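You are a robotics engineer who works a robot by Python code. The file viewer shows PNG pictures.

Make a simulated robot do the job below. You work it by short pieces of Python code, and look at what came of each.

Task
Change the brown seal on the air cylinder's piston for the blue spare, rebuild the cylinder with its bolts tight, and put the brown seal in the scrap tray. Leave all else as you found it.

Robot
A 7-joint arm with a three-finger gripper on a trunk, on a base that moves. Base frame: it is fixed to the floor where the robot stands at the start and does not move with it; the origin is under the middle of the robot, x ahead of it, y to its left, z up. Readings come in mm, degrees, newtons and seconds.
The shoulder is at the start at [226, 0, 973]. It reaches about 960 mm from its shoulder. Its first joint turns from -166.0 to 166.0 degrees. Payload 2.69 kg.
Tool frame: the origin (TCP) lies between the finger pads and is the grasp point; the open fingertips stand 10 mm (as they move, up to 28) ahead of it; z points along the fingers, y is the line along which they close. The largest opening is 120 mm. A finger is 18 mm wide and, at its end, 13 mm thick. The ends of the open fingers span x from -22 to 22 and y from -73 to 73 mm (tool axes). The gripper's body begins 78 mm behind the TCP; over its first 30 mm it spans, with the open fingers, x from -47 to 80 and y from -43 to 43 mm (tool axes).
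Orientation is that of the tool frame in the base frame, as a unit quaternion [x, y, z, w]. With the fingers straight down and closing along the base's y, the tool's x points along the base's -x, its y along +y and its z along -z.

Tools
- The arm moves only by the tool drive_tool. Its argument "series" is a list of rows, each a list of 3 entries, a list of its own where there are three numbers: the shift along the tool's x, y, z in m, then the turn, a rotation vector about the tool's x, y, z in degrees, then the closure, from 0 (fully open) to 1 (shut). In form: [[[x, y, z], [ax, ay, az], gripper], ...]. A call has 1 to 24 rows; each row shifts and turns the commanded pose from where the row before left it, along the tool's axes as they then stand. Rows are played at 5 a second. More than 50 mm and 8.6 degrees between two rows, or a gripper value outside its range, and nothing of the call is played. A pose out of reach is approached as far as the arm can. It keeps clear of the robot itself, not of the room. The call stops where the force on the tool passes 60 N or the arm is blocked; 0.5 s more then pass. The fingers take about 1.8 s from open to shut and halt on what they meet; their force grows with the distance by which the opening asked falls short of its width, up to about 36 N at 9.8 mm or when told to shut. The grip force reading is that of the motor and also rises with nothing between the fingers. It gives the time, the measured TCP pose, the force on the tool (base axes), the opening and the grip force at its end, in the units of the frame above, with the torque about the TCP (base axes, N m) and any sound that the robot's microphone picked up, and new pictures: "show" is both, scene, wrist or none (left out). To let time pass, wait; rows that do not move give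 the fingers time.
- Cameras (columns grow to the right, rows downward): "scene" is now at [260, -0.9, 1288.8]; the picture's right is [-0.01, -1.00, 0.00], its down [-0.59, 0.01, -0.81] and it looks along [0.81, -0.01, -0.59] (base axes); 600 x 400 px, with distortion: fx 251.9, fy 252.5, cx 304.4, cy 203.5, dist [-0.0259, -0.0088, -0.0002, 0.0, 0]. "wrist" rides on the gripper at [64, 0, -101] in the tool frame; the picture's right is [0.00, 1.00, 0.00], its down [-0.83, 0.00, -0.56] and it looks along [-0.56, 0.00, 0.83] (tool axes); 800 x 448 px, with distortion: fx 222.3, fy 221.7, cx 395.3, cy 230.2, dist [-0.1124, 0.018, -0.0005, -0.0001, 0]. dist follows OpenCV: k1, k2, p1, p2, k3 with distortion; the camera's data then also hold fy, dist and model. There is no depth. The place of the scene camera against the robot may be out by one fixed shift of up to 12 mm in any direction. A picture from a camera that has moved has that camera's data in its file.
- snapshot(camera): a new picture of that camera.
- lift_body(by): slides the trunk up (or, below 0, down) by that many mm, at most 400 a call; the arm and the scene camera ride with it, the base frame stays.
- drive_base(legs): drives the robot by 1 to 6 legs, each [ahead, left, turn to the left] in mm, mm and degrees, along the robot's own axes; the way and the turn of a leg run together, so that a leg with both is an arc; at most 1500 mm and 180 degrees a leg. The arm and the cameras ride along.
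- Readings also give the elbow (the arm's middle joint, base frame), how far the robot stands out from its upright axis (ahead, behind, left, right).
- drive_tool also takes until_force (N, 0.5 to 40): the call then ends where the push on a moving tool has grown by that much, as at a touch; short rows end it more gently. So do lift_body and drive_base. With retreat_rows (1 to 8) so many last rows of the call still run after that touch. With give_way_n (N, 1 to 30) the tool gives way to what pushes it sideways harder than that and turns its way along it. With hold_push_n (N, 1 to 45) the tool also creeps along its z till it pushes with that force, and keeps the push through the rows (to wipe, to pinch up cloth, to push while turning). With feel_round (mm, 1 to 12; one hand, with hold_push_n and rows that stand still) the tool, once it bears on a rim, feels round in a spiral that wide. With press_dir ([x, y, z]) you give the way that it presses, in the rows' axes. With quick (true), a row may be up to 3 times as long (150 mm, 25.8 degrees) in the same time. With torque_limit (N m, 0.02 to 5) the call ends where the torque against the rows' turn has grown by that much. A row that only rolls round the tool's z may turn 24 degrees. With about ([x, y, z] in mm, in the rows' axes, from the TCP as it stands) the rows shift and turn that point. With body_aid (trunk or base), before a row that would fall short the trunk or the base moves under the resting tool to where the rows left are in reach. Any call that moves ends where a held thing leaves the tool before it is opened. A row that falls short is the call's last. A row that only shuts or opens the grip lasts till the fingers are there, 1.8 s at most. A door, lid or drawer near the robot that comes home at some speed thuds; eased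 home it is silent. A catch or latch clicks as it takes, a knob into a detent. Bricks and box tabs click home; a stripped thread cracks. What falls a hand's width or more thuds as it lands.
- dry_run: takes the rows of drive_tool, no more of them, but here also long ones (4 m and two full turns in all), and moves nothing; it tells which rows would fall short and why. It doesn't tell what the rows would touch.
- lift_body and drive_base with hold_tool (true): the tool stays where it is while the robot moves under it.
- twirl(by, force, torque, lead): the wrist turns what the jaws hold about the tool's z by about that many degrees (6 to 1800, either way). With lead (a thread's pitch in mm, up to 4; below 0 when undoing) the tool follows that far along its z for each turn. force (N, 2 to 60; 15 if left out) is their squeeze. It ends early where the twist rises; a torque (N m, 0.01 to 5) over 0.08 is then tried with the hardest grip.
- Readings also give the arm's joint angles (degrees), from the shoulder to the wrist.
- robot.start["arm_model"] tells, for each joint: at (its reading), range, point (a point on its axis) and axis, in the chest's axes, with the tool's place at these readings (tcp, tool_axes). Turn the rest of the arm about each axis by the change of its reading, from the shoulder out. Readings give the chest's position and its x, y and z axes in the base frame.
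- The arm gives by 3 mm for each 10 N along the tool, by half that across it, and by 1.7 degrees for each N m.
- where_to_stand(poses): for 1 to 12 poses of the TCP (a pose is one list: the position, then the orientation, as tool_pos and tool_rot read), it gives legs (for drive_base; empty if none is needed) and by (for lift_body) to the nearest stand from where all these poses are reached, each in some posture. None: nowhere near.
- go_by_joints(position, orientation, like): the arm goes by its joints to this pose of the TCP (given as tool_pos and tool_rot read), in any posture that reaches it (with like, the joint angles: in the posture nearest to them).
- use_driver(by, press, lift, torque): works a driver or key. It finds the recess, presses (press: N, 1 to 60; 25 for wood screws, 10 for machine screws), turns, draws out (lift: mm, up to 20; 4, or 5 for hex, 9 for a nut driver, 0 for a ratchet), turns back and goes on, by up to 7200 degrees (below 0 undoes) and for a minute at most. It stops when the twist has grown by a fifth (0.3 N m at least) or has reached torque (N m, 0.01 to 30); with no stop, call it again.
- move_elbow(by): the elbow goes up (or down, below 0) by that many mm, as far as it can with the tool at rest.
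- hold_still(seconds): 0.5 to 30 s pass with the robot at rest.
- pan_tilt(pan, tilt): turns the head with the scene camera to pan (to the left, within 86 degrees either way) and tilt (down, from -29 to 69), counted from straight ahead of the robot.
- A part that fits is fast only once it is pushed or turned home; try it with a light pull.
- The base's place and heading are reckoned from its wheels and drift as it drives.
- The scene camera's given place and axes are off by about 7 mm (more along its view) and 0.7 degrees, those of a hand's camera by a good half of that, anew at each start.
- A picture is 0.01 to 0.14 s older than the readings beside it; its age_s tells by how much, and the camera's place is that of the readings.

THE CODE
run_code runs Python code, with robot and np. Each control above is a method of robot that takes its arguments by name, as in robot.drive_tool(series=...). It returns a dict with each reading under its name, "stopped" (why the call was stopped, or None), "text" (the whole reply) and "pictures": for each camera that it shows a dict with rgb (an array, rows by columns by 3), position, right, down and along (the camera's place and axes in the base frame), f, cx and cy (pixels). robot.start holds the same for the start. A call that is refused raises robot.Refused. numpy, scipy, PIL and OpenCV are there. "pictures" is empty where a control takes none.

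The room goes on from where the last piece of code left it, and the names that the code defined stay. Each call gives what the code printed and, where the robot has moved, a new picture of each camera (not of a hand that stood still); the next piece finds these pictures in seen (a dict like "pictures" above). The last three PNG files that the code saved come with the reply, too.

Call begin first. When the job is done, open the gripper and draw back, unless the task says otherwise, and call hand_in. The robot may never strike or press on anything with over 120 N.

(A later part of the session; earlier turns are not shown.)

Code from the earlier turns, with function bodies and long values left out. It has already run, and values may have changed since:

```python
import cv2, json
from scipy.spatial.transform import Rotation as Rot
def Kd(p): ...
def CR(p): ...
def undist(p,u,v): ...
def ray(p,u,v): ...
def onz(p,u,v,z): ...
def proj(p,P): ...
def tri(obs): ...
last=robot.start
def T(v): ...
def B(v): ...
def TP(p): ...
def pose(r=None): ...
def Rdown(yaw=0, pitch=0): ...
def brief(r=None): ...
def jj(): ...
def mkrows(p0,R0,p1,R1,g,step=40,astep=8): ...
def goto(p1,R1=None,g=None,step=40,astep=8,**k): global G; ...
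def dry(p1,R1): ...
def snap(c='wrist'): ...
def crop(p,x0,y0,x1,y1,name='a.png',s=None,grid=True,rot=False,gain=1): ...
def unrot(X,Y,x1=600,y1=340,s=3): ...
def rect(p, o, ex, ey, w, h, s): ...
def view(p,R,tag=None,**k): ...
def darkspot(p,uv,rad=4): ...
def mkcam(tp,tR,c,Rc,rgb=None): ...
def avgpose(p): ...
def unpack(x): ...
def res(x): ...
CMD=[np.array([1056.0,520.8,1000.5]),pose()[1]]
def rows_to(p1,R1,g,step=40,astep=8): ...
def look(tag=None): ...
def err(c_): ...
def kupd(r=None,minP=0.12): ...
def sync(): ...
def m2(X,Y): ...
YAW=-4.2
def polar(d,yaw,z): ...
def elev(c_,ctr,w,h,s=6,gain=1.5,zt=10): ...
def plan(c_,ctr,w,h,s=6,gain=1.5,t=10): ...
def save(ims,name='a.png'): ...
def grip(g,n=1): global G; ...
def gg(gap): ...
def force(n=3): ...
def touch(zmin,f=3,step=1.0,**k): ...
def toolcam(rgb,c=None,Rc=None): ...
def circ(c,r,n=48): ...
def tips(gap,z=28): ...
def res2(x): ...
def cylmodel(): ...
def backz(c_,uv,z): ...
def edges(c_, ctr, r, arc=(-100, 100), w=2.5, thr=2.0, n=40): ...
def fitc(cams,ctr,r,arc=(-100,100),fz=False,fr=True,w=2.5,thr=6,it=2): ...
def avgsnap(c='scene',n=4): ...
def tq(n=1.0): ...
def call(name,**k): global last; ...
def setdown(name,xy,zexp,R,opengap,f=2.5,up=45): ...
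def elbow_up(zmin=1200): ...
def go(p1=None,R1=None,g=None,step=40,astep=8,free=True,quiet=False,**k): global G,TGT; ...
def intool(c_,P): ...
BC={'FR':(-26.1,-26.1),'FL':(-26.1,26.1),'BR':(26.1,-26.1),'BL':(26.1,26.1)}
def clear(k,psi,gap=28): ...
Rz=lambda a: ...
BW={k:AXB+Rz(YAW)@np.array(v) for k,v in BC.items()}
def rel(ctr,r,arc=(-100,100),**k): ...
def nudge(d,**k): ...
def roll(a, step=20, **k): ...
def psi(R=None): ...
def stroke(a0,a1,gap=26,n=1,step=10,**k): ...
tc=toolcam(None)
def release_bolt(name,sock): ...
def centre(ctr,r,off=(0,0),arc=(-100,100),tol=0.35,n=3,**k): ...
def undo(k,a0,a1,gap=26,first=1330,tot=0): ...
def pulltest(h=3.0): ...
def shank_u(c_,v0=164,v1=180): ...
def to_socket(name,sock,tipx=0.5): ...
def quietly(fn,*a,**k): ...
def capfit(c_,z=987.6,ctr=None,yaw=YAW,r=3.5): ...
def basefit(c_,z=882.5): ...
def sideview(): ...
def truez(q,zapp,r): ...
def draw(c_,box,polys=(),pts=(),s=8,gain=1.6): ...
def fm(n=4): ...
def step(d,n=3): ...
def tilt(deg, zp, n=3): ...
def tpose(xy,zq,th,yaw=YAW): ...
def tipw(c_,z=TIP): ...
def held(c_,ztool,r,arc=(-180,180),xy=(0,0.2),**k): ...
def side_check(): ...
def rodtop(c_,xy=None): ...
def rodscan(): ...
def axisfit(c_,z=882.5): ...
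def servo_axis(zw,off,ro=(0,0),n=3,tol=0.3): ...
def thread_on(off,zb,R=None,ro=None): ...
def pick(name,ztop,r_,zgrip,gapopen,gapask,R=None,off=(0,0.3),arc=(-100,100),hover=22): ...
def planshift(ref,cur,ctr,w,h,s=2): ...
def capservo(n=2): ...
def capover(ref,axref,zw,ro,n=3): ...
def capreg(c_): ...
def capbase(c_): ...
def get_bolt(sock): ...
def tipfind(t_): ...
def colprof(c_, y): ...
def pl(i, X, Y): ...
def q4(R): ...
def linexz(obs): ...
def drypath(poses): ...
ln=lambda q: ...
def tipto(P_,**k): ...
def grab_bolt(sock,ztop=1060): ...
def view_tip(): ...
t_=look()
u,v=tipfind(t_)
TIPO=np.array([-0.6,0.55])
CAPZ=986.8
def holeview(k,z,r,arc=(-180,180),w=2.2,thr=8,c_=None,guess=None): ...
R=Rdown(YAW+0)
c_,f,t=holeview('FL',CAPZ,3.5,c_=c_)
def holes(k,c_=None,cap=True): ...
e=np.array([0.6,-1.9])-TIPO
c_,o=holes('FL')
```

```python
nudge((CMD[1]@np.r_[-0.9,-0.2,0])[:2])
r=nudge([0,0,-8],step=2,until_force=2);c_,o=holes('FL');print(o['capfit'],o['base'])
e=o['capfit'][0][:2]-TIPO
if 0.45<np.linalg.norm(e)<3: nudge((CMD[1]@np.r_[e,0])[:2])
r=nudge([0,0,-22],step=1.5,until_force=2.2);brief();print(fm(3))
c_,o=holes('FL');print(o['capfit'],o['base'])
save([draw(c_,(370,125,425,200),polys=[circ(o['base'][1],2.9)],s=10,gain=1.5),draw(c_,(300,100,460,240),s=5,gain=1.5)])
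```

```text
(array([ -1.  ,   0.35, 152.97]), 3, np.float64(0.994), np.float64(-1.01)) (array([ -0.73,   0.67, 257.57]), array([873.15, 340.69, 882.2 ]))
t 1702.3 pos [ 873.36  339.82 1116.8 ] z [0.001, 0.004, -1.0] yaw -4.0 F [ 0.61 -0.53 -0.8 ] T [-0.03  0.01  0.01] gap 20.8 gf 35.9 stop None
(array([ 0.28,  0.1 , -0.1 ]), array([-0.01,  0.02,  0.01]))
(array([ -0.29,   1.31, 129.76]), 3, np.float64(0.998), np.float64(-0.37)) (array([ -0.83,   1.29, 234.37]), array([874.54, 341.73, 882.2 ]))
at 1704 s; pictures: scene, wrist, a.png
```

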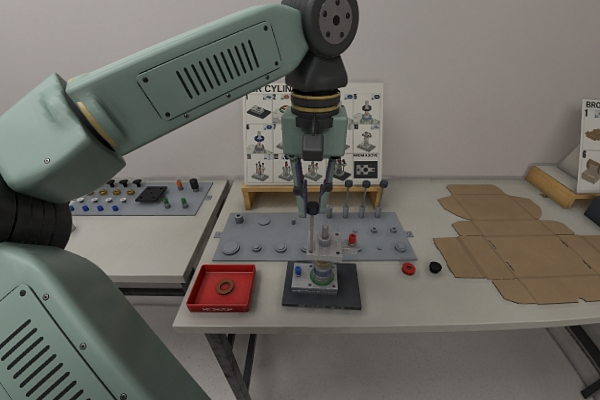

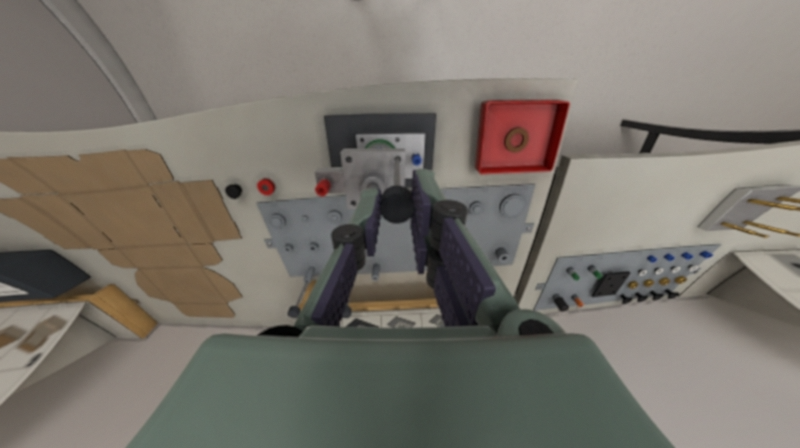

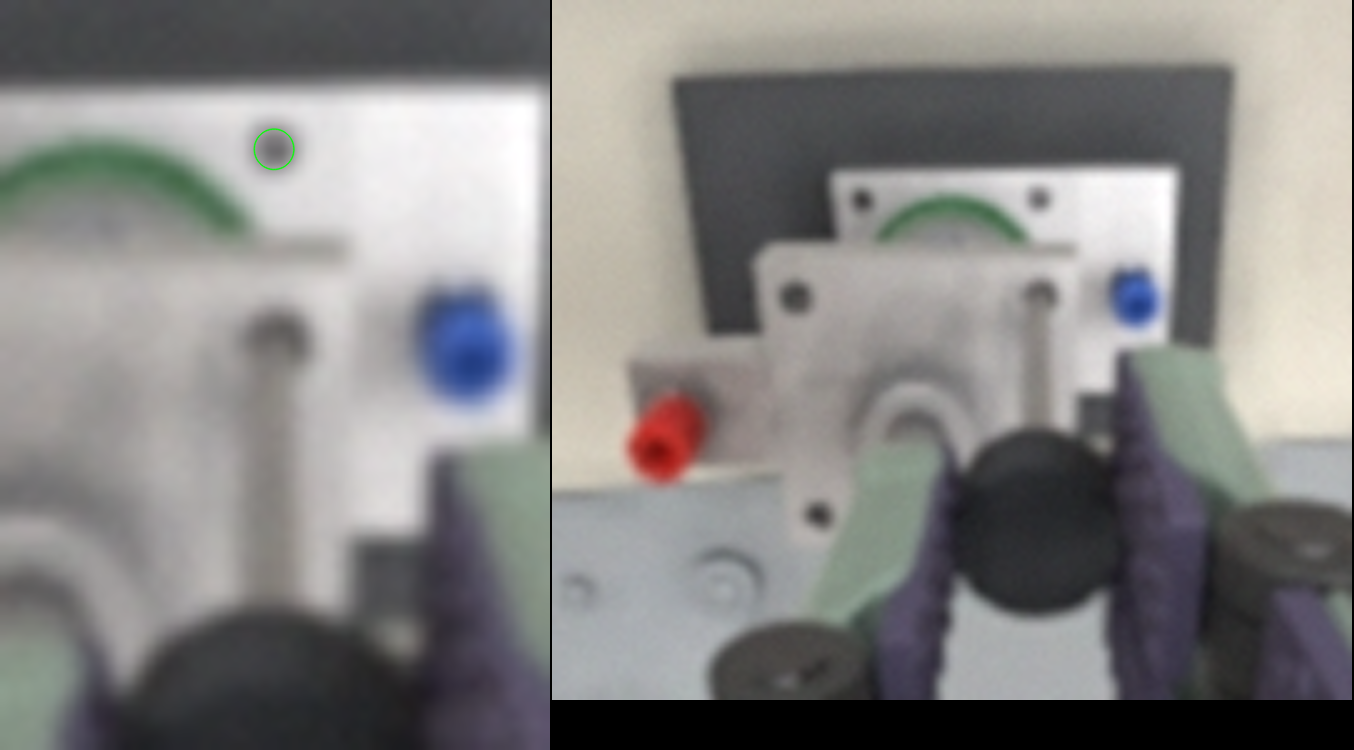

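```python
def steer(k,tol=0.45):
    c_,o=holes(k,cap=False)
    if 'base' not in o: print('no hole');return c_,None
    e=o['base'][0][:2]-TIPO;print('  z %.0f'%c_['tp'][2],'hole',o['base'][0],'e',e)
    if tol<np.linalg.norm(e)<2.5: nudge((CMD[1]@np.r_[0.8*e,0])[:2])
    return c_,o
ims=[]
for z in [1098,1080,1062,1048]:
    c_,o=steer('FL')
    r=nudge([0,0,z-CMD[0][2]],step=2.5,until_force=2.5)
    if r['stopped']: brief();break
c_,o=steer('FL');print(fm(3));jj()
save([draw(c_,(370,125,425,200),polys=[circ(o['base'][1],2.9)] if o else [],s=10,gain=1.5),draw(c_,(300,100,460,240),s=5,gain=1.5)])
```

```text
z 1117 hole [ -0.82   1.22 234.37] e [-0.22  0.67]
  z 1097 hole [ -0.67   0.85 214.36] e [-0.07  0.3 ]
  z 1080 hole [ -0.09   0.62 197.35] e [0.51 0.07]
  z 1062 hole [ -0.75   0.74 179.81] e [-0.15  0.19]
no hole
(array([-0.21, -0.6 , -1.2 ]), array([ 0.02, -0.02,  0.03]))
   j [-63.7, 114.5, 63.6, 116.0, 56.0, 100.6, 122.7] elbow [ 678.15  632.55 1197.4 ] trunk [-613.0, 0.0]
at 1715 s; pictures: scene, wrist, a.png
```

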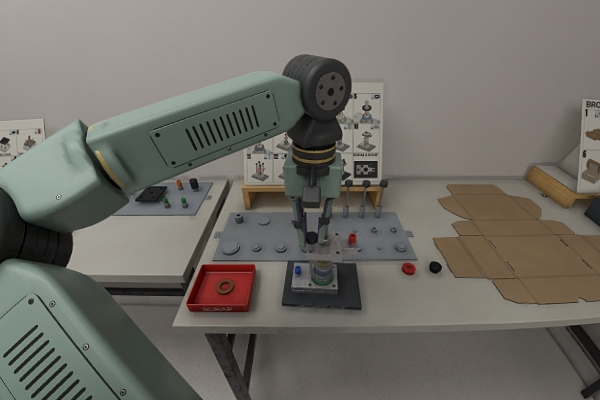

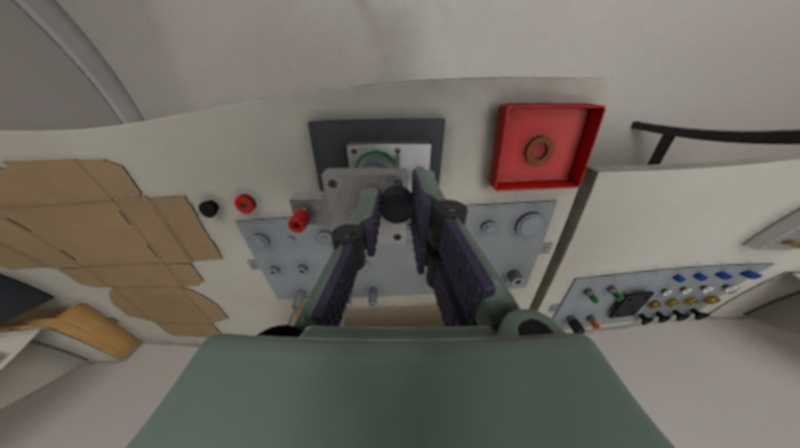

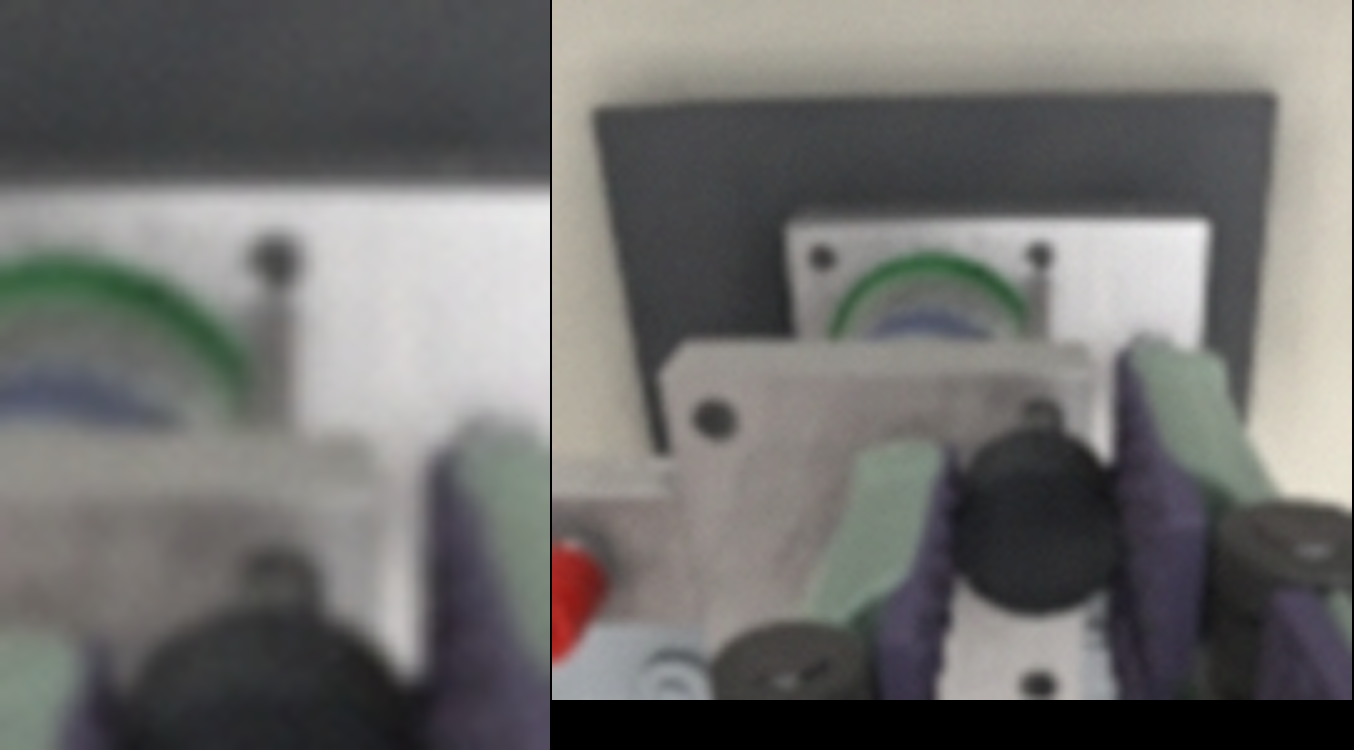

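```python
r=nudge([0,0,1032-CMD[0][2]],step=2,until_force=2.5);brief()
if not r['stopped']:
    for i in range(14):
        F,M,p=step([0,0,-1.0]);print(F,M,p)
        if F[2]>1.8 or np.linalg.norm(F)>4: break
c_=look();print(c_['tp'],CMD[0]);jj();q=avgsnap('scene',4)
save([draw(c_,(370,125,425,200),s=10,gain=1.5),cv2.resize(np.clip(q['rgb'][215:300,285:365]*1.3,0,255).astype(np.uint8),None,fx=9,fy=9,interpolation=cv2.INTER_CUBIC)])
```

```text
t 1717.1 pos [ 874.61  338.99 1032.3 ] z [0.002, 0.002, -1.0] yaw -4.0 F [-0.89  0.11  0.2 ] T [-0.02  0.    0.02] gap 20.8 gf 35.2 stop None
[-1.16 -0.62 -0.7 ] [0.02 0.05 0.  ] [ 875.    339.98 1032.2 ]
[ 0.04 -0.41 -1.3 ] [-0.01 -0.   -0.03] [ 873.13  340.17 1030.3 ]
[-0.4  -0.36  0.6 ] [ 0.01 -0.01  0.  ] [ 874.97  338.27 1028.8 ]
[-0.15 -0.48 -0.1 ] [ 0.01 -0.01 -0.01] [ 874.97  338.27 1028.9 ]
[0.5  0.07 0.  ] [-0.01  0.01 -0.01] [ 873.75  340.81 1027.6 ]
[ 0.47  0.17 -0.6 ] [0.02 0.02 0.  ] [ 873.74  339.96 1026.1 ]
[ 0.72  2.16 -0.1 ] [ 0.03  0.01 -0.01] [ 874.07  340.82 1024.4 ]
[ 0.34  3.83 -0.9 ] [ 0.06  0.04 -0.01] [ 873.75  341.13 1023.6 ]
[0.28 3.39 2.6 ] [0.09 0.05 0.03] [ 873.65  341.1  1023.6 ]
[ 873.3   341.22 1024.3 ] [ 873.53  340.08 1023.  ]
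   j [-64.1, 113.1, 66.0, 118.7, 58.2, 98.3, 122.1] elbow [ 680.97  638.96 1190.5 ] trunk [-613.0, 0.0]
at 1726 s; pictures: scene, wrist, a.png
```

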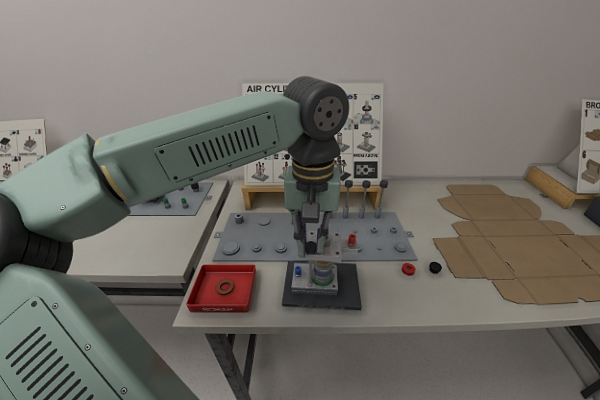

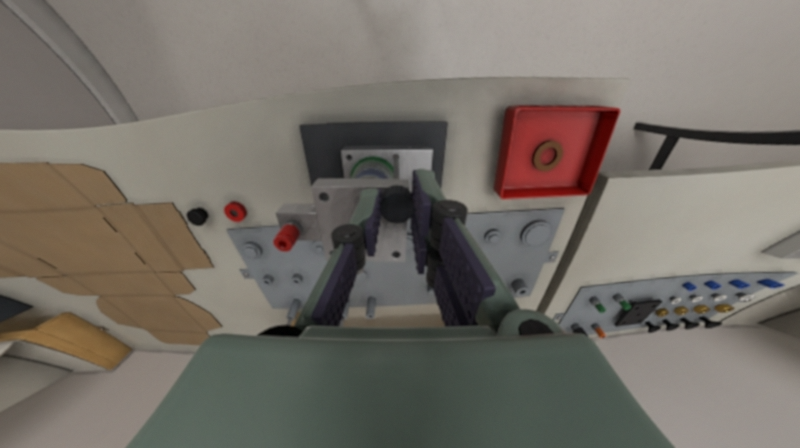

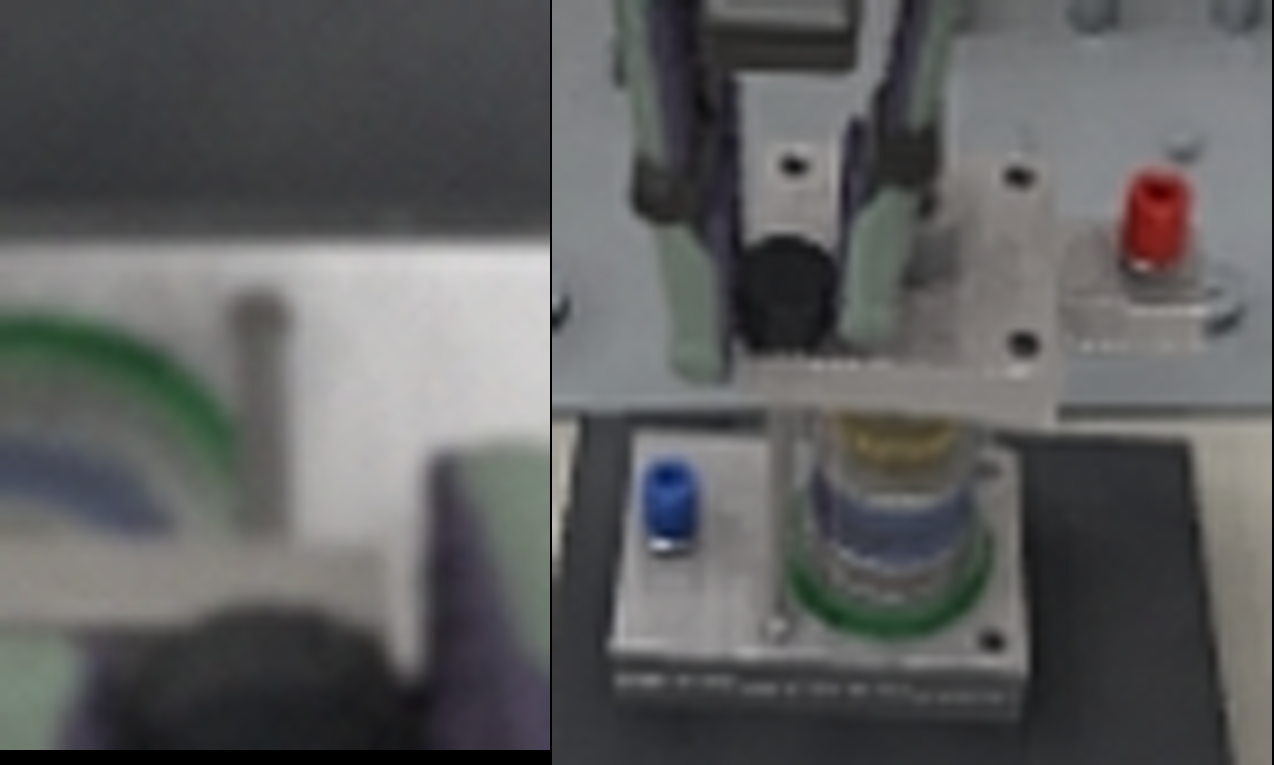

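```python
print(step([0.1,1.0,0]))
F,M=fm(4);print(F,M)
if F[1]>1.5: print(step([0,0.6,0]))
for i in range(3):
    r=roll(-12,step=6);F,M=fm(3);print(psi(),F,M,pose()[0],last['joint angles'][6])
    if np.linalg.norm(F)>8 or abs(M[2])>0.12: break
c_=look()
save([draw(c_,(340,125,455,260),s=6,gain=1.5)])
```

```text
(array([-0.56,  0.97,  2.9 ]), array([0.09, 0.04, 0.04]), array([ 873.65,  341.1 , 1023.6 ]))
[-0.33  0.63  2.1 ] [0.07 0.06 0.01]
-11.982990413291745 [-1.02  0.17 -0.1 ] [-0.03 -0.    0.  ] [ 873.68  341.32 1023.6 ] 132.9
-23.982990885460637 [-0.57  0.12  3.6 ] [0.   0.02 0.02] [ 873.55  341.38 1023.5 ] 144.0
-35.98299142910891 [1.06 2.71 2.8 ] [-0.03  0.02  0.03] [ 873.65  341.41 1023.5 ] 154.6
at 1732 s; pictures: scene, wrist, a.png
```

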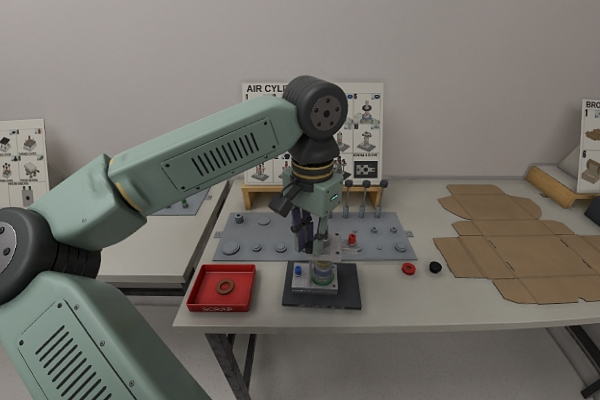

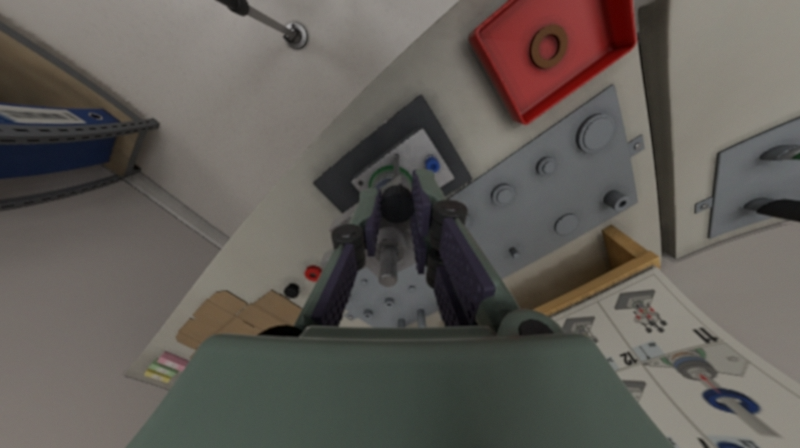

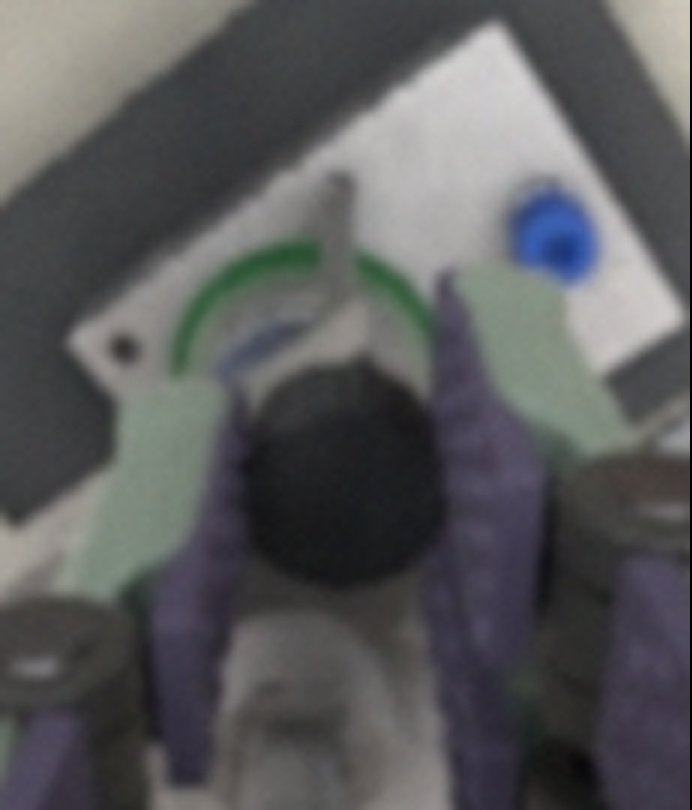

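```python
WIN={'FL':(148,88),'BL':(57,-7),'FR':(102,66),'BR':(155,120)}
IN={'FL':36.0}
def off_bolt(z=1085):
    grip(gg(26));r=nudge([0,0,z-CMD[0][2]],step=8,until_force=4)
    return r
def onto(k,ztop,zgrip=1022.5,ps=None):
    ps=np.mean(WIN[k]) if ps is None else ps;R=Rdown(YAW+ps)
    p0=psi()
    if abs(ps-p0)>100: go([CMD[0][0],CMD[0][1],1085],Rdown(YAW+(ps+p0)/2),g=gg(26))
    go([*BW[k],1085],R,g=gg(26));elbow_up(1200)
    r=go([*BW[k],ztop+40],R,step=6,until_force=3)
    if r['stopped']: return False
    c_,f,t=centre([*BW[k],ztop],10.6,off=(0,0.3),n=2,arc=(-100,100))
    r=nudge([0,0,zgrip-CMD[0][2]],step=3,until_force=2.5)
    if r['stopped']: return False
    c_,f,t=centre([*f[0][:2],ztop],10.6,off=(0,0.3),n=3,arc=(-80,80));jj()
    return c_
r=off_bolt();brief()
c_=onto('FL',1006.2);brief()
if c_: save([draw(c_,(340,125,455,260),s=6,gain=1.5)])
```

```text
t 1736.1 pos [ 873.61  340.02 1085.  ] z [0.002, 0.002, -1.0] yaw -40.1 F [-0.09 -0.03  0.5 ] T [-0.    0.01  0.01] gap 25.5 gf 0.1 stop None
  centre (array([ 874.11,  341.56, 1006.2 ]), 10.7, 0.1, 40) tool [ 0.98 -0.25 40.24]
  centre (array([ 873.41,  342.11, 1006.2 ]), 10.77, 0.09, 40) tool [ 0.8   0.57 40.08]
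  centre (array([ 873.69,  342.49, 1006.2 ]), 10.59, 0.12, 40) tool [-1.34 -0.01 16.82]
  centre (array([ 873.79,  342.36, 1006.2 ]), 10.41, 0.05, 40) tool [ 0.71 -0.36 15.86]
  centre (array([ 873.49,  342.2 , 1006.2 ]), 10.54, 0.09, 40) tool [ 0.28  0.52 16.07]
   j [-64.9, 114.2, 66.6, 118.7, 57.5, 96.9, 5.1] elbow [ 674.62  636.82 1193.9 ] trunk [-612.0, 1.0]
t 1749.7 pos [ 874.42  342.53 1022.2 ] z [0.0, 0.0, -1.0] yaw 114.0 F [ 0.62 -0.84  0.1 ] T [ 0.02 -0.02 -0.01] gap 25.5 gf 0.0 stop None
at 1750 s; pictures: scene, wrist, a.png
```

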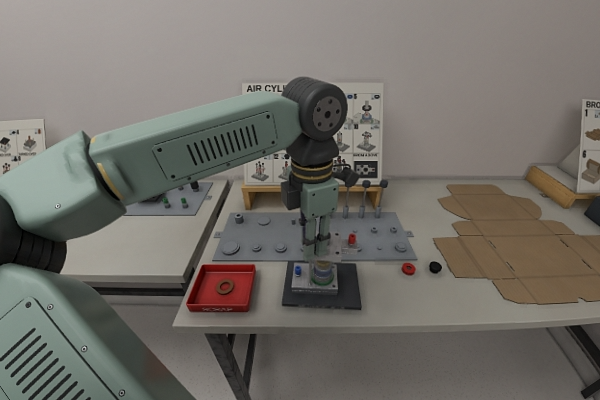

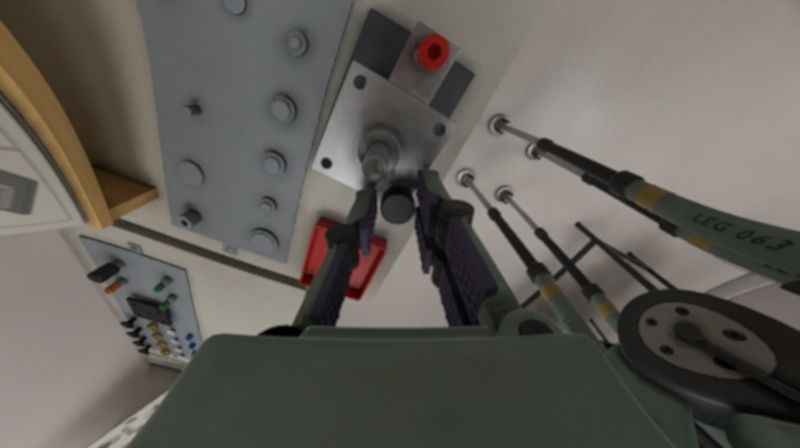

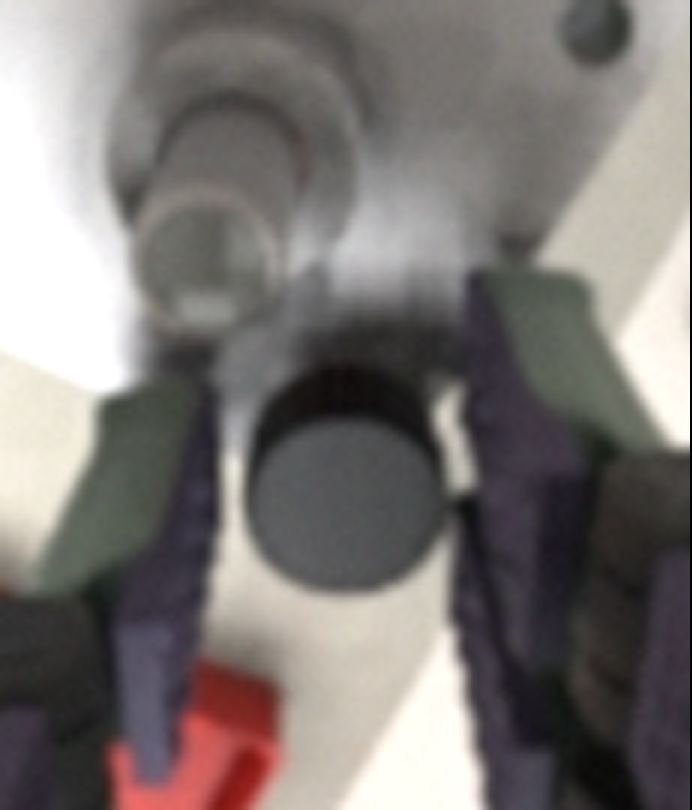

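```python
def runin(k,upto,tmax=0.075,gap=26):
    a0,a1=WIN[k];log=[]
    while IN[k]+ (a0-a1)<=upto+1:
        grip(gg(gap));r=roll(a0-psi())
        if r['stopped'] or np.linalg.norm(T(r['ft_force']))>4: print('odd at return',r['text']);print(log);return False
        grip(1.0)
        r=roll(a1-a0,step=10,torque_limit=0.12);IN[k]+=a0-psi()
        F=T(r['ft_force']);M=T(r['ft_torque']);log.append((round(IN[k]),float(M[2]),float(F[2]),round(float(np.linalg.norm(F[:2])),1),r['finger_gap']))
        if r['stopped']: print('stopped',r['stopped'][:120]);print(log);return False
        if np.linalg.norm(F)>15 or abs(r['finger_gap']-20.8)>1.5: print('odd',r['text']);print(log);return False
        if abs(M[2])>tmax:
            F,M=fm(4)
            if abs(M[2])>tmax: print('torque',M);print(log);return False
    print(log);return True
import time;t0=time.time()
ok=runin('FL',400)
if ok: print('pull',pulltest(2.0))
print(time.time()-t0);brief();jj()
```

```text
[(96, 0.05, -0.1, 4.0, 21.3), (156, 0.04, -0.2, 5.1, 21.2), (216, 0.01, -0.9, 5.0, 21.2), (276, 0.02, -0.4, 5.4, 21.2), (336, 0.04, 0.2, 4.6, 21.3), (396, 0.03, -0.5, 3.9, 21.2)]
pull -4.6
40.45313262939453
t 1776.9 pos [ 873.98  340.47 1021.9 ] z [-0.001, -0.002, -1.0] yaw 83.7 F [-2.8   0.71 -0.2 ] T [-0.   -0.02  0.  ] gap 21.2 gf 35.6 stop None
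   j [-61.1, 107.1, 62.9, 118.4, 61.1, 103.9, 31.3] elbow [ 701.46  642.51 1149.9 ] trunk [-610.0, 3.0]
at 1777 s; pictures: scene, wrist
```

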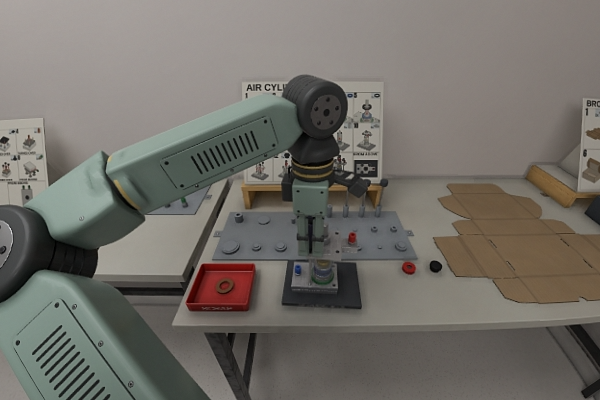

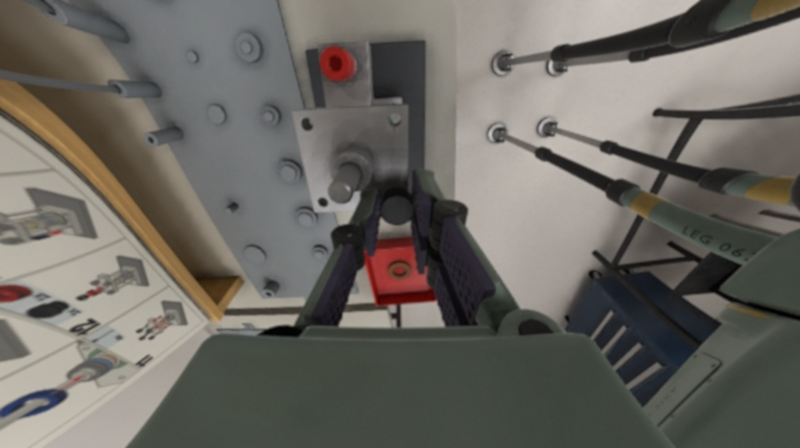

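```python
def runin(k,upto,tmax=0.075,gap=26):
    a0,a1=WIN[k];log=[];corr=np.zeros(2)
    while IN[k]+ (a0-a1)<=upto+1:
        grip(gg(gap))
        if last['elbow'][2]<1150: elbow_up(1190)
        if np.linalg.norm(corr)>0.3: nudge(np.clip(corr,-0.5,0.5));corr[:]=0
        r=roll(a0-psi())
        if r['stopped'] or np.linalg.norm(T(r['ft_force']))>4: print('odd at return',r['text']);print(log);return False
        r=grip(1.0);F0=T(r['ft_force'])
        r=roll(a1-a0,step=10,torque_limit=0.12);IN[k]+=a0-psi()
        F=T(r['ft_force']);M=T(r['ft_torque']);log.append((round(IN[k]),float(M[2]),float(F[2]),round(float(np.linalg.norm(F[:2])),1),r['finger_gap']))
        corr+=0.05*(F+F0)[:2]/2
        if r['stopped']: print('stopped',r['stopped'][:120]);print(log);return False
        if np.linalg.norm(F)>15 or abs(r['finger_gap']-20.8)>1.5: print('odd',r['text']);print(log);return False
        if abs(M[2])>tmax:
            F,M=fm(4)
            if abs(M[2])>tmax: print('torque',M);print(log);return False
    print(log);return True
grip(gg(26));nudge([-0.5,0.1]);t0=time.time()
ok=runin('FL',1240)
grip(gg(26));roll(118-psi());c_=look();f=fitc(c_,[*BW['FL'],1003],10.6,arc=(-80,80));print(f,intool(c_,f[0]),IN)
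print(time.time()-t0);brief();jj()
q=avgsnap('scene',4)
save([draw(c_,(340,125,455,260),s=6,gain=1.5),cv2.resize(np.clip(q['rgb'][215:300,285:365]*1.3,0,255).astype(np.uint8),None,fx=9,fy=9,interpolation=cv2.INTER_CUBIC)])
```

```text
[(456, 0.02, 0.4, 3.1, 21.5), (516, 0.01, 0.8, 0.7, 21.3), (576, 0.03, 0.0, 4.4, 21.2), (636, 0.04, -0.3, 5.1, 21.1), (696, 0.04, 0.0, 3.0, 21.0), (756, 0.04, 0.2, 1.8, 21.1), (816, 0.01, 0.7, 0.3, 21.1), (876, 0.02, 0.9, 1.3, 21.2), (936, 0.03, -0.5, 3.8, 21.1), (996, -0.01, 0.7, 2.2, 21.2), (1056, 0.04, 0.7, 1.0, 21.2), (1116, -0.03, 0.1, 3.2, 21.3), (1176, -0.02, -2.8, 1.4, 20.9), (1236, 0.01, -0.8, 1.7, 21.2)]
(array([ 874.24,  341.85, 1003.  ]), 10.42, 0.07, 40) [ 0.11  0.06 18.4 ] {'FL': np.float64(1236.0)}
102.58863377571106
t 1838.3 pos [ 873.99  341.64 1022.2 ] z [0.001, -0.003, -1.0] yaw 113.9 F [ 0.67 -0.4   0.3 ] T [ 0.03 -0.01  0.04] gap 26.1 gf 0.0 stop None
   j [-64.4, 113.3, 65.9, 118.4, 57.8, 98.1, 4.7] elbow [ 679.7   637.45 1187.3 ] trunk [-609.0, 4.0]
at 1838 s; pictures: scene, wrist, a.png
```

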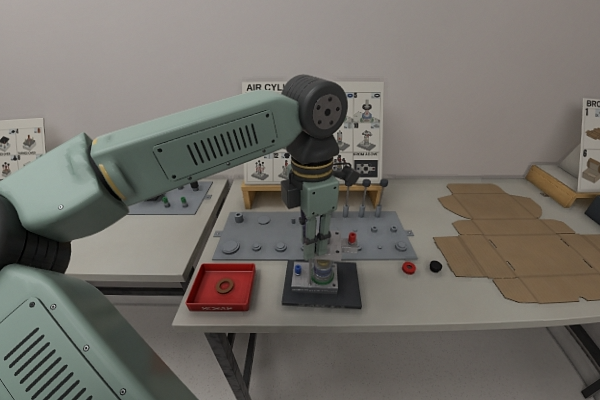

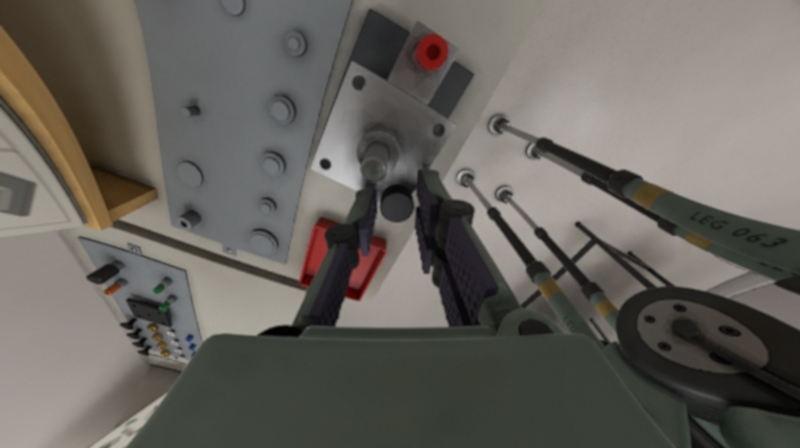

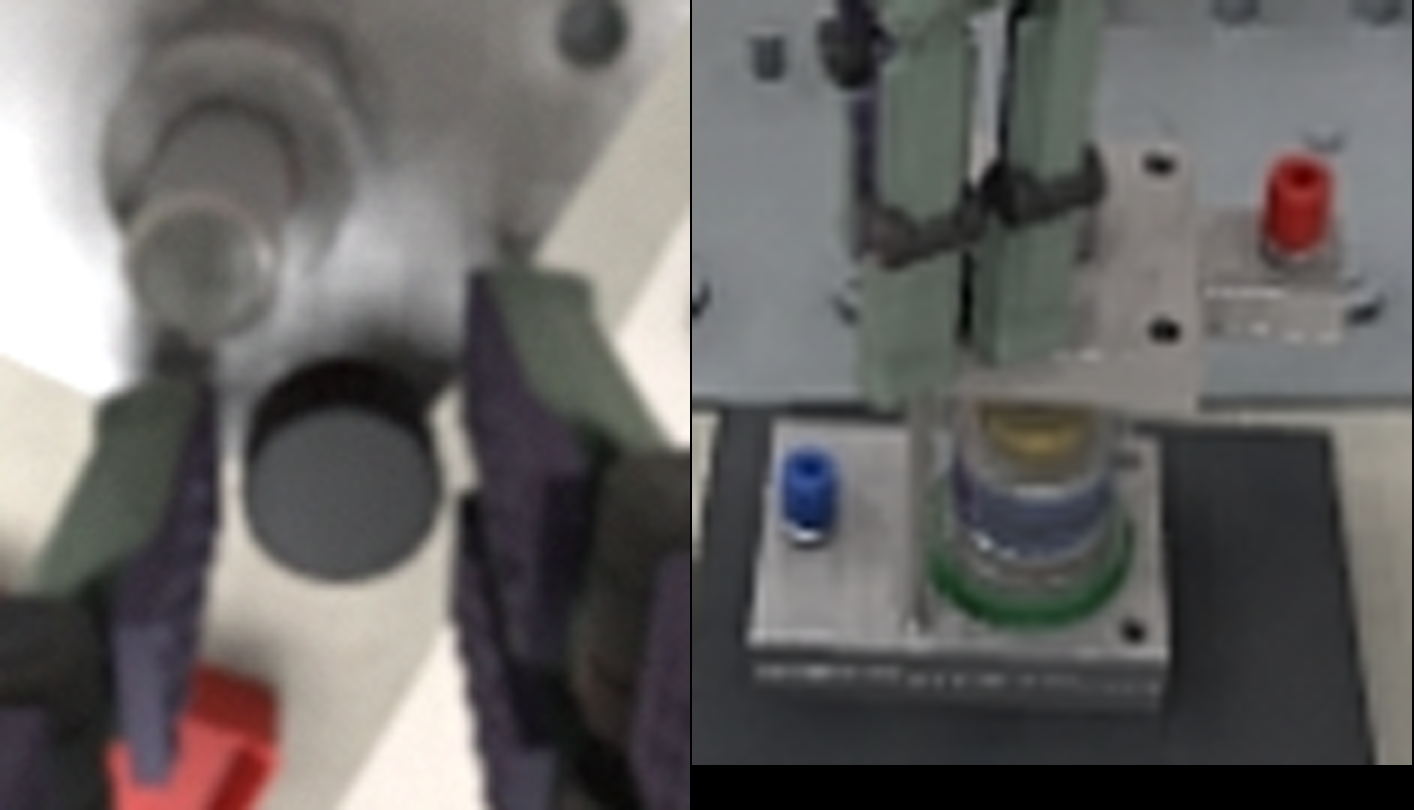

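```python
r=off_bolt(1085)
call('lift_body',by=4.0);sync();jj()
go([940,335,1090],Rdown(55));go([1020,250,1085],Rdown(0));jj()
out=grab_bolt('b1',ztop=1056);jj()
if out:
    c_,zg=out;q=avgsnap('scene',4);print(zg,c_['tp'])
    save([cv2.resize(np.clip(q['rgb'][160:230,340:400]*1.3,0,255).astype(np.uint8),None,fx=10,fy=10,interpolation=cv2.INTER_CUBIC),draw(c_,(365,125,430,235),s=6,gain=1.7)])
```

```text
j [-63.6, 117.5, 60.7, 111.0, 52.7, 103.9, 6.7] elbow [ 676.07  623.75 1218.5 ] trunk [-613.0, 0.0]
   j [-32.0, 112.2, 71.4, 80.4, 70.0, 110.8, 124.3] elbow [ 807.76  506.49 1182.1 ] trunk [-613.0, 0.0]
head [array([1144.61,  126.66,  981.5 ]), array([1144.86,  126.41,  981.5 ])] (10.51, 0.1, 40) lean deg [-0.4   0.01]
  centre (array([1145.19,  125.7 ,  981.5 ]), 10.69, 0.14, 40) tool [-0.61 -0.37 17.8 ]
  centre (array([1145.23,  125.78,  981.5 ]), 10.71, 0.12, 40) tool [-0.68 -0.39 17.91]
grip 20.7 [-0.07  0.19 -0.8 ] [-0.05  0.03  0.  ]
t 1860.0 pos [1145.63  126.37 1057.5 ] z [0.011, -0.002, -1.0] yaw 0.2 F [-0.34 -0.23 -0.2 ] T [ 0.03 -0.01 -0.02] gap 20.7 gf 35.4 stop None
   j [10.4, 110.8, 88.8, 18.4, 84.7, 109.6, 150.0] elbow [ 833.05  262.54 1166.8 ] trunk [-613.0, 0.0]
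997.9 [1145.96  125.75 1057.06]
at 1861 s; pictures: scene, wrist, a.png
```

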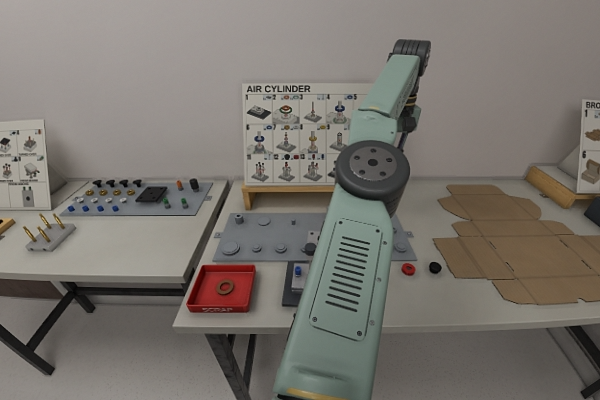

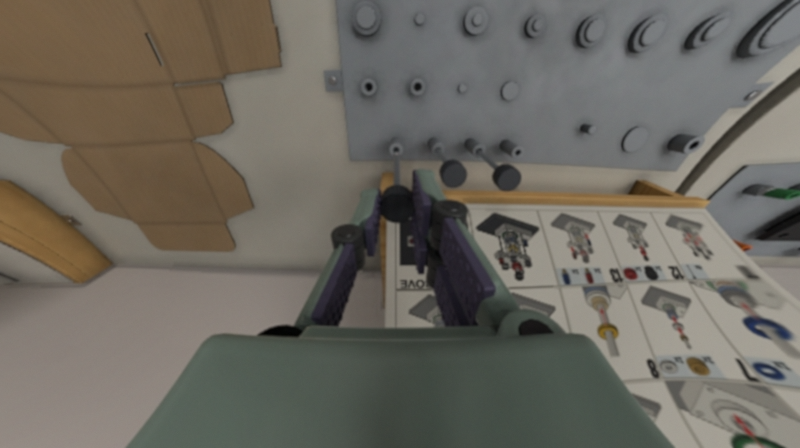

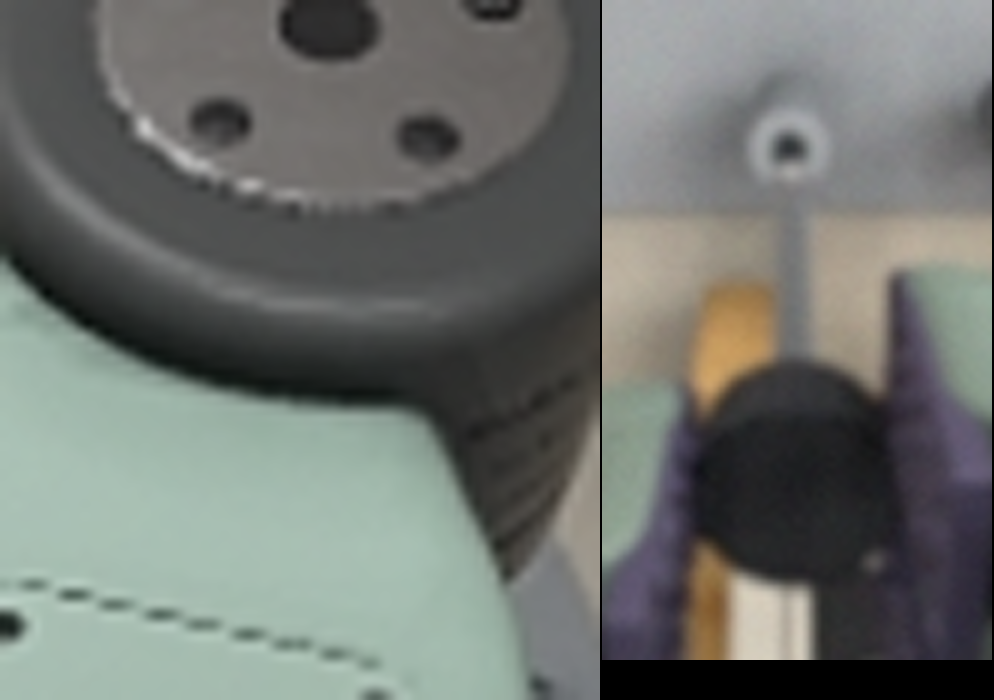

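```python
def view_tip():
    y=CMD[0][1]
    r=nudge([-20,0,2],step=4,until_force=2.5)
    if r['stopped']: return None
    go([1070,y+10,1085],Rdown(0));elbow_up(1160);go([1030,max(y+10,300),1110]);go([1000,430,1120]);go([882,494,1100],Rdown(0));t_=look()
    u,v=tipfind(t_);P=onz(tc,u,v,141.5)-np.array([2.5,0,0]);print('tip px',u,v,'tool',P,'head',held(t_,17,10.6,arc=(-60,60))[1])
    return t_
t_=view_tip();brief();jj()
save([draw(t_,(370,125,425,235),s=7,gain=1.5)])
R=Rdown(YAW+135)
drypath([([960,430,1150],Rdown(60)),([975,330,1150],R),([960,280,1150],R),([*BW['BR'],1148],R)])
```

```text
tip px 396.12702926887073 151.80026809651474 tool [  1.72   0.07 141.5 ] head [ 0.3  0.3 17. ]
t 1867.6 pos [ 881.58  494.55 1098.9 ] z [0.002, 0.0, -1.0] yaw 0.0 F [-0.86  0.33 -1.1 ] T [-0.01  0.01  0.05] gap 21.4 gf 35.9 stop None
   j [-78.0, 111.0, 58.8, 104.7, 59.5, 112.0, 141.1] elbow [ 606.39  677.9  1181.4 ] trunk [-613.0, 0.0]
[1, 2, 3, 4] every row is in reach
at 1868 s; pictures: scene, wrist, a.png
```

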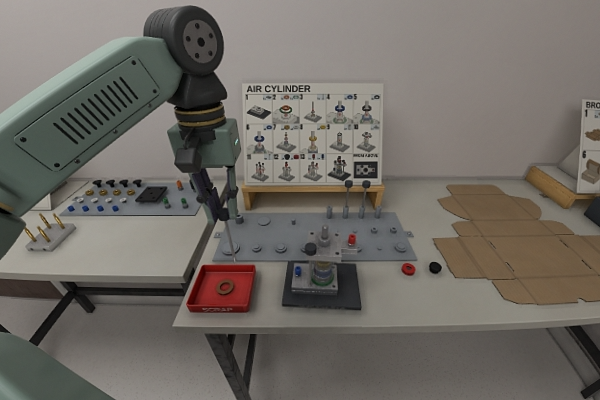

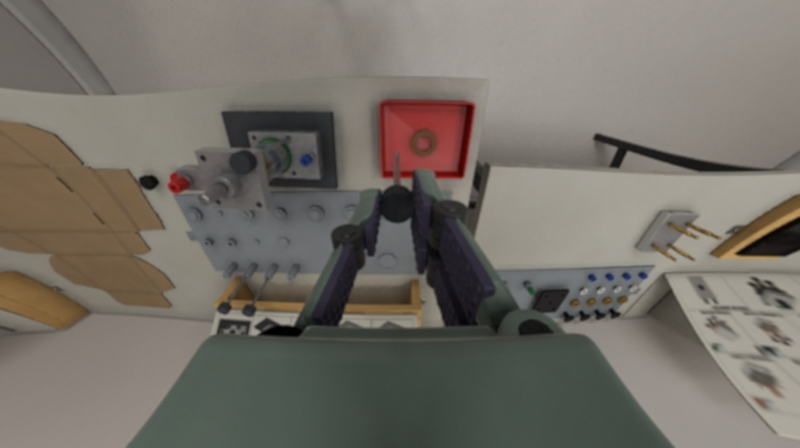

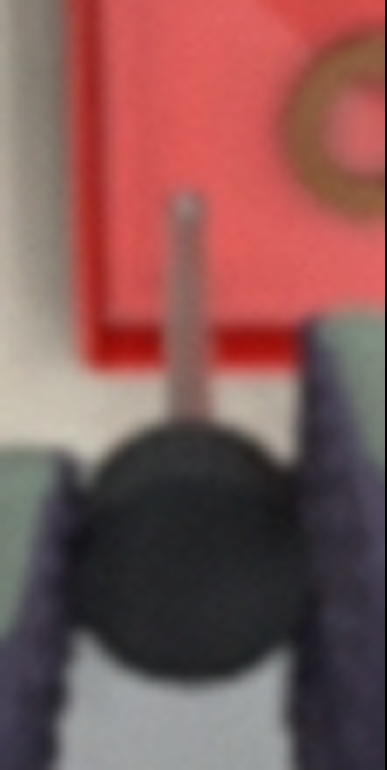

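```python
def setbolt(head,tip):
    global HEADO,TIPO,RFIX
    HEADO=np.array(head,float);TIPO=np.array(tip,float);d=np.r_[TIPO-HEADO,125.];d/=np.linalg.norm(d)
    RFIX=Rot.from_rotvec(np.cross(d,[0,0,1.])).as_matrix()
def bline(z): return HEADO+(TIPO-HEADO)*(z-17)/125.
def berr(t): return t[:2]-bline(t[2])
def hover(k,ps,z=1148):
    R=Rdown(YAW+ps)@RFIX
    p=np.r_[BW[k]+[0.4,-0.5],z]-(R@np.r_[HEADO,0])*[1,1,0]
    r=go(p,R,step=8,until_force=2.5);return r
def show_holes(k):
    c_,o=holes(k)
    for n_,v in o.items():
        if v: print(' ',n_,v[0],'err',berr(v[0]),v[1:] if n_!='base' else v[1])
    return c_,o
setbolt([0.6,0.3],[1.5,0.05])
R=Rdown(YAW+135)@RFIX
go([930,470,1140],Rdown(20));go([965,420,1150],Rdown(60));go([975,330,1150],R);go([960,275,1150],R);elbow_up(1200);jj()
hover('BR',135);brief();jj()
c_,o=show_holes('BR')
save([draw(c_,(370,125,425,200),polys=[circ(o['cap'][1][0],o['cap'][1][1])]+([circ(o['base'][1],2.9)] if 'base' in o else []),s=10,gain=1.5),draw(c_,(320,100,480,240),s=5,gain=1.5)])
```

```text
j [-42.5, 123.9, 69.6, 85.4, 55.6, 109.7, -5.8] elbow [ 746.64  531.41 1245.9 ] trunk [-613.0, 0.0]
t 1875.5 pos [ 922.76  287.2  1148.4 ] z [-0.009, 0.005, -1.0] yaw 130.7 F [-0.48  0.47 -0.4 ] T [-0.03  0.01  0.  ] gap 21.4 gf 36.3 stop None
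   j [-46.9, 120.5, 62.7, 93.4, 55.0, 111.7, -11.5] elbow [ 741.15  555.89 1232.1 ] trunk [-613.0, 0.0]
  capfit [  1.55   0.08 162.  ] err [-0.1   0.07] (2, np.float64(1.002), np.float64(-135.65))
  cap [  1.61   0.62 162.01] err [-0.03  0.61] ((array([921.86, 286.96, 986.8 ]), 3.04, 0.22, 40),)
at 1876 s; pictures: scene, wrist, a.png
```

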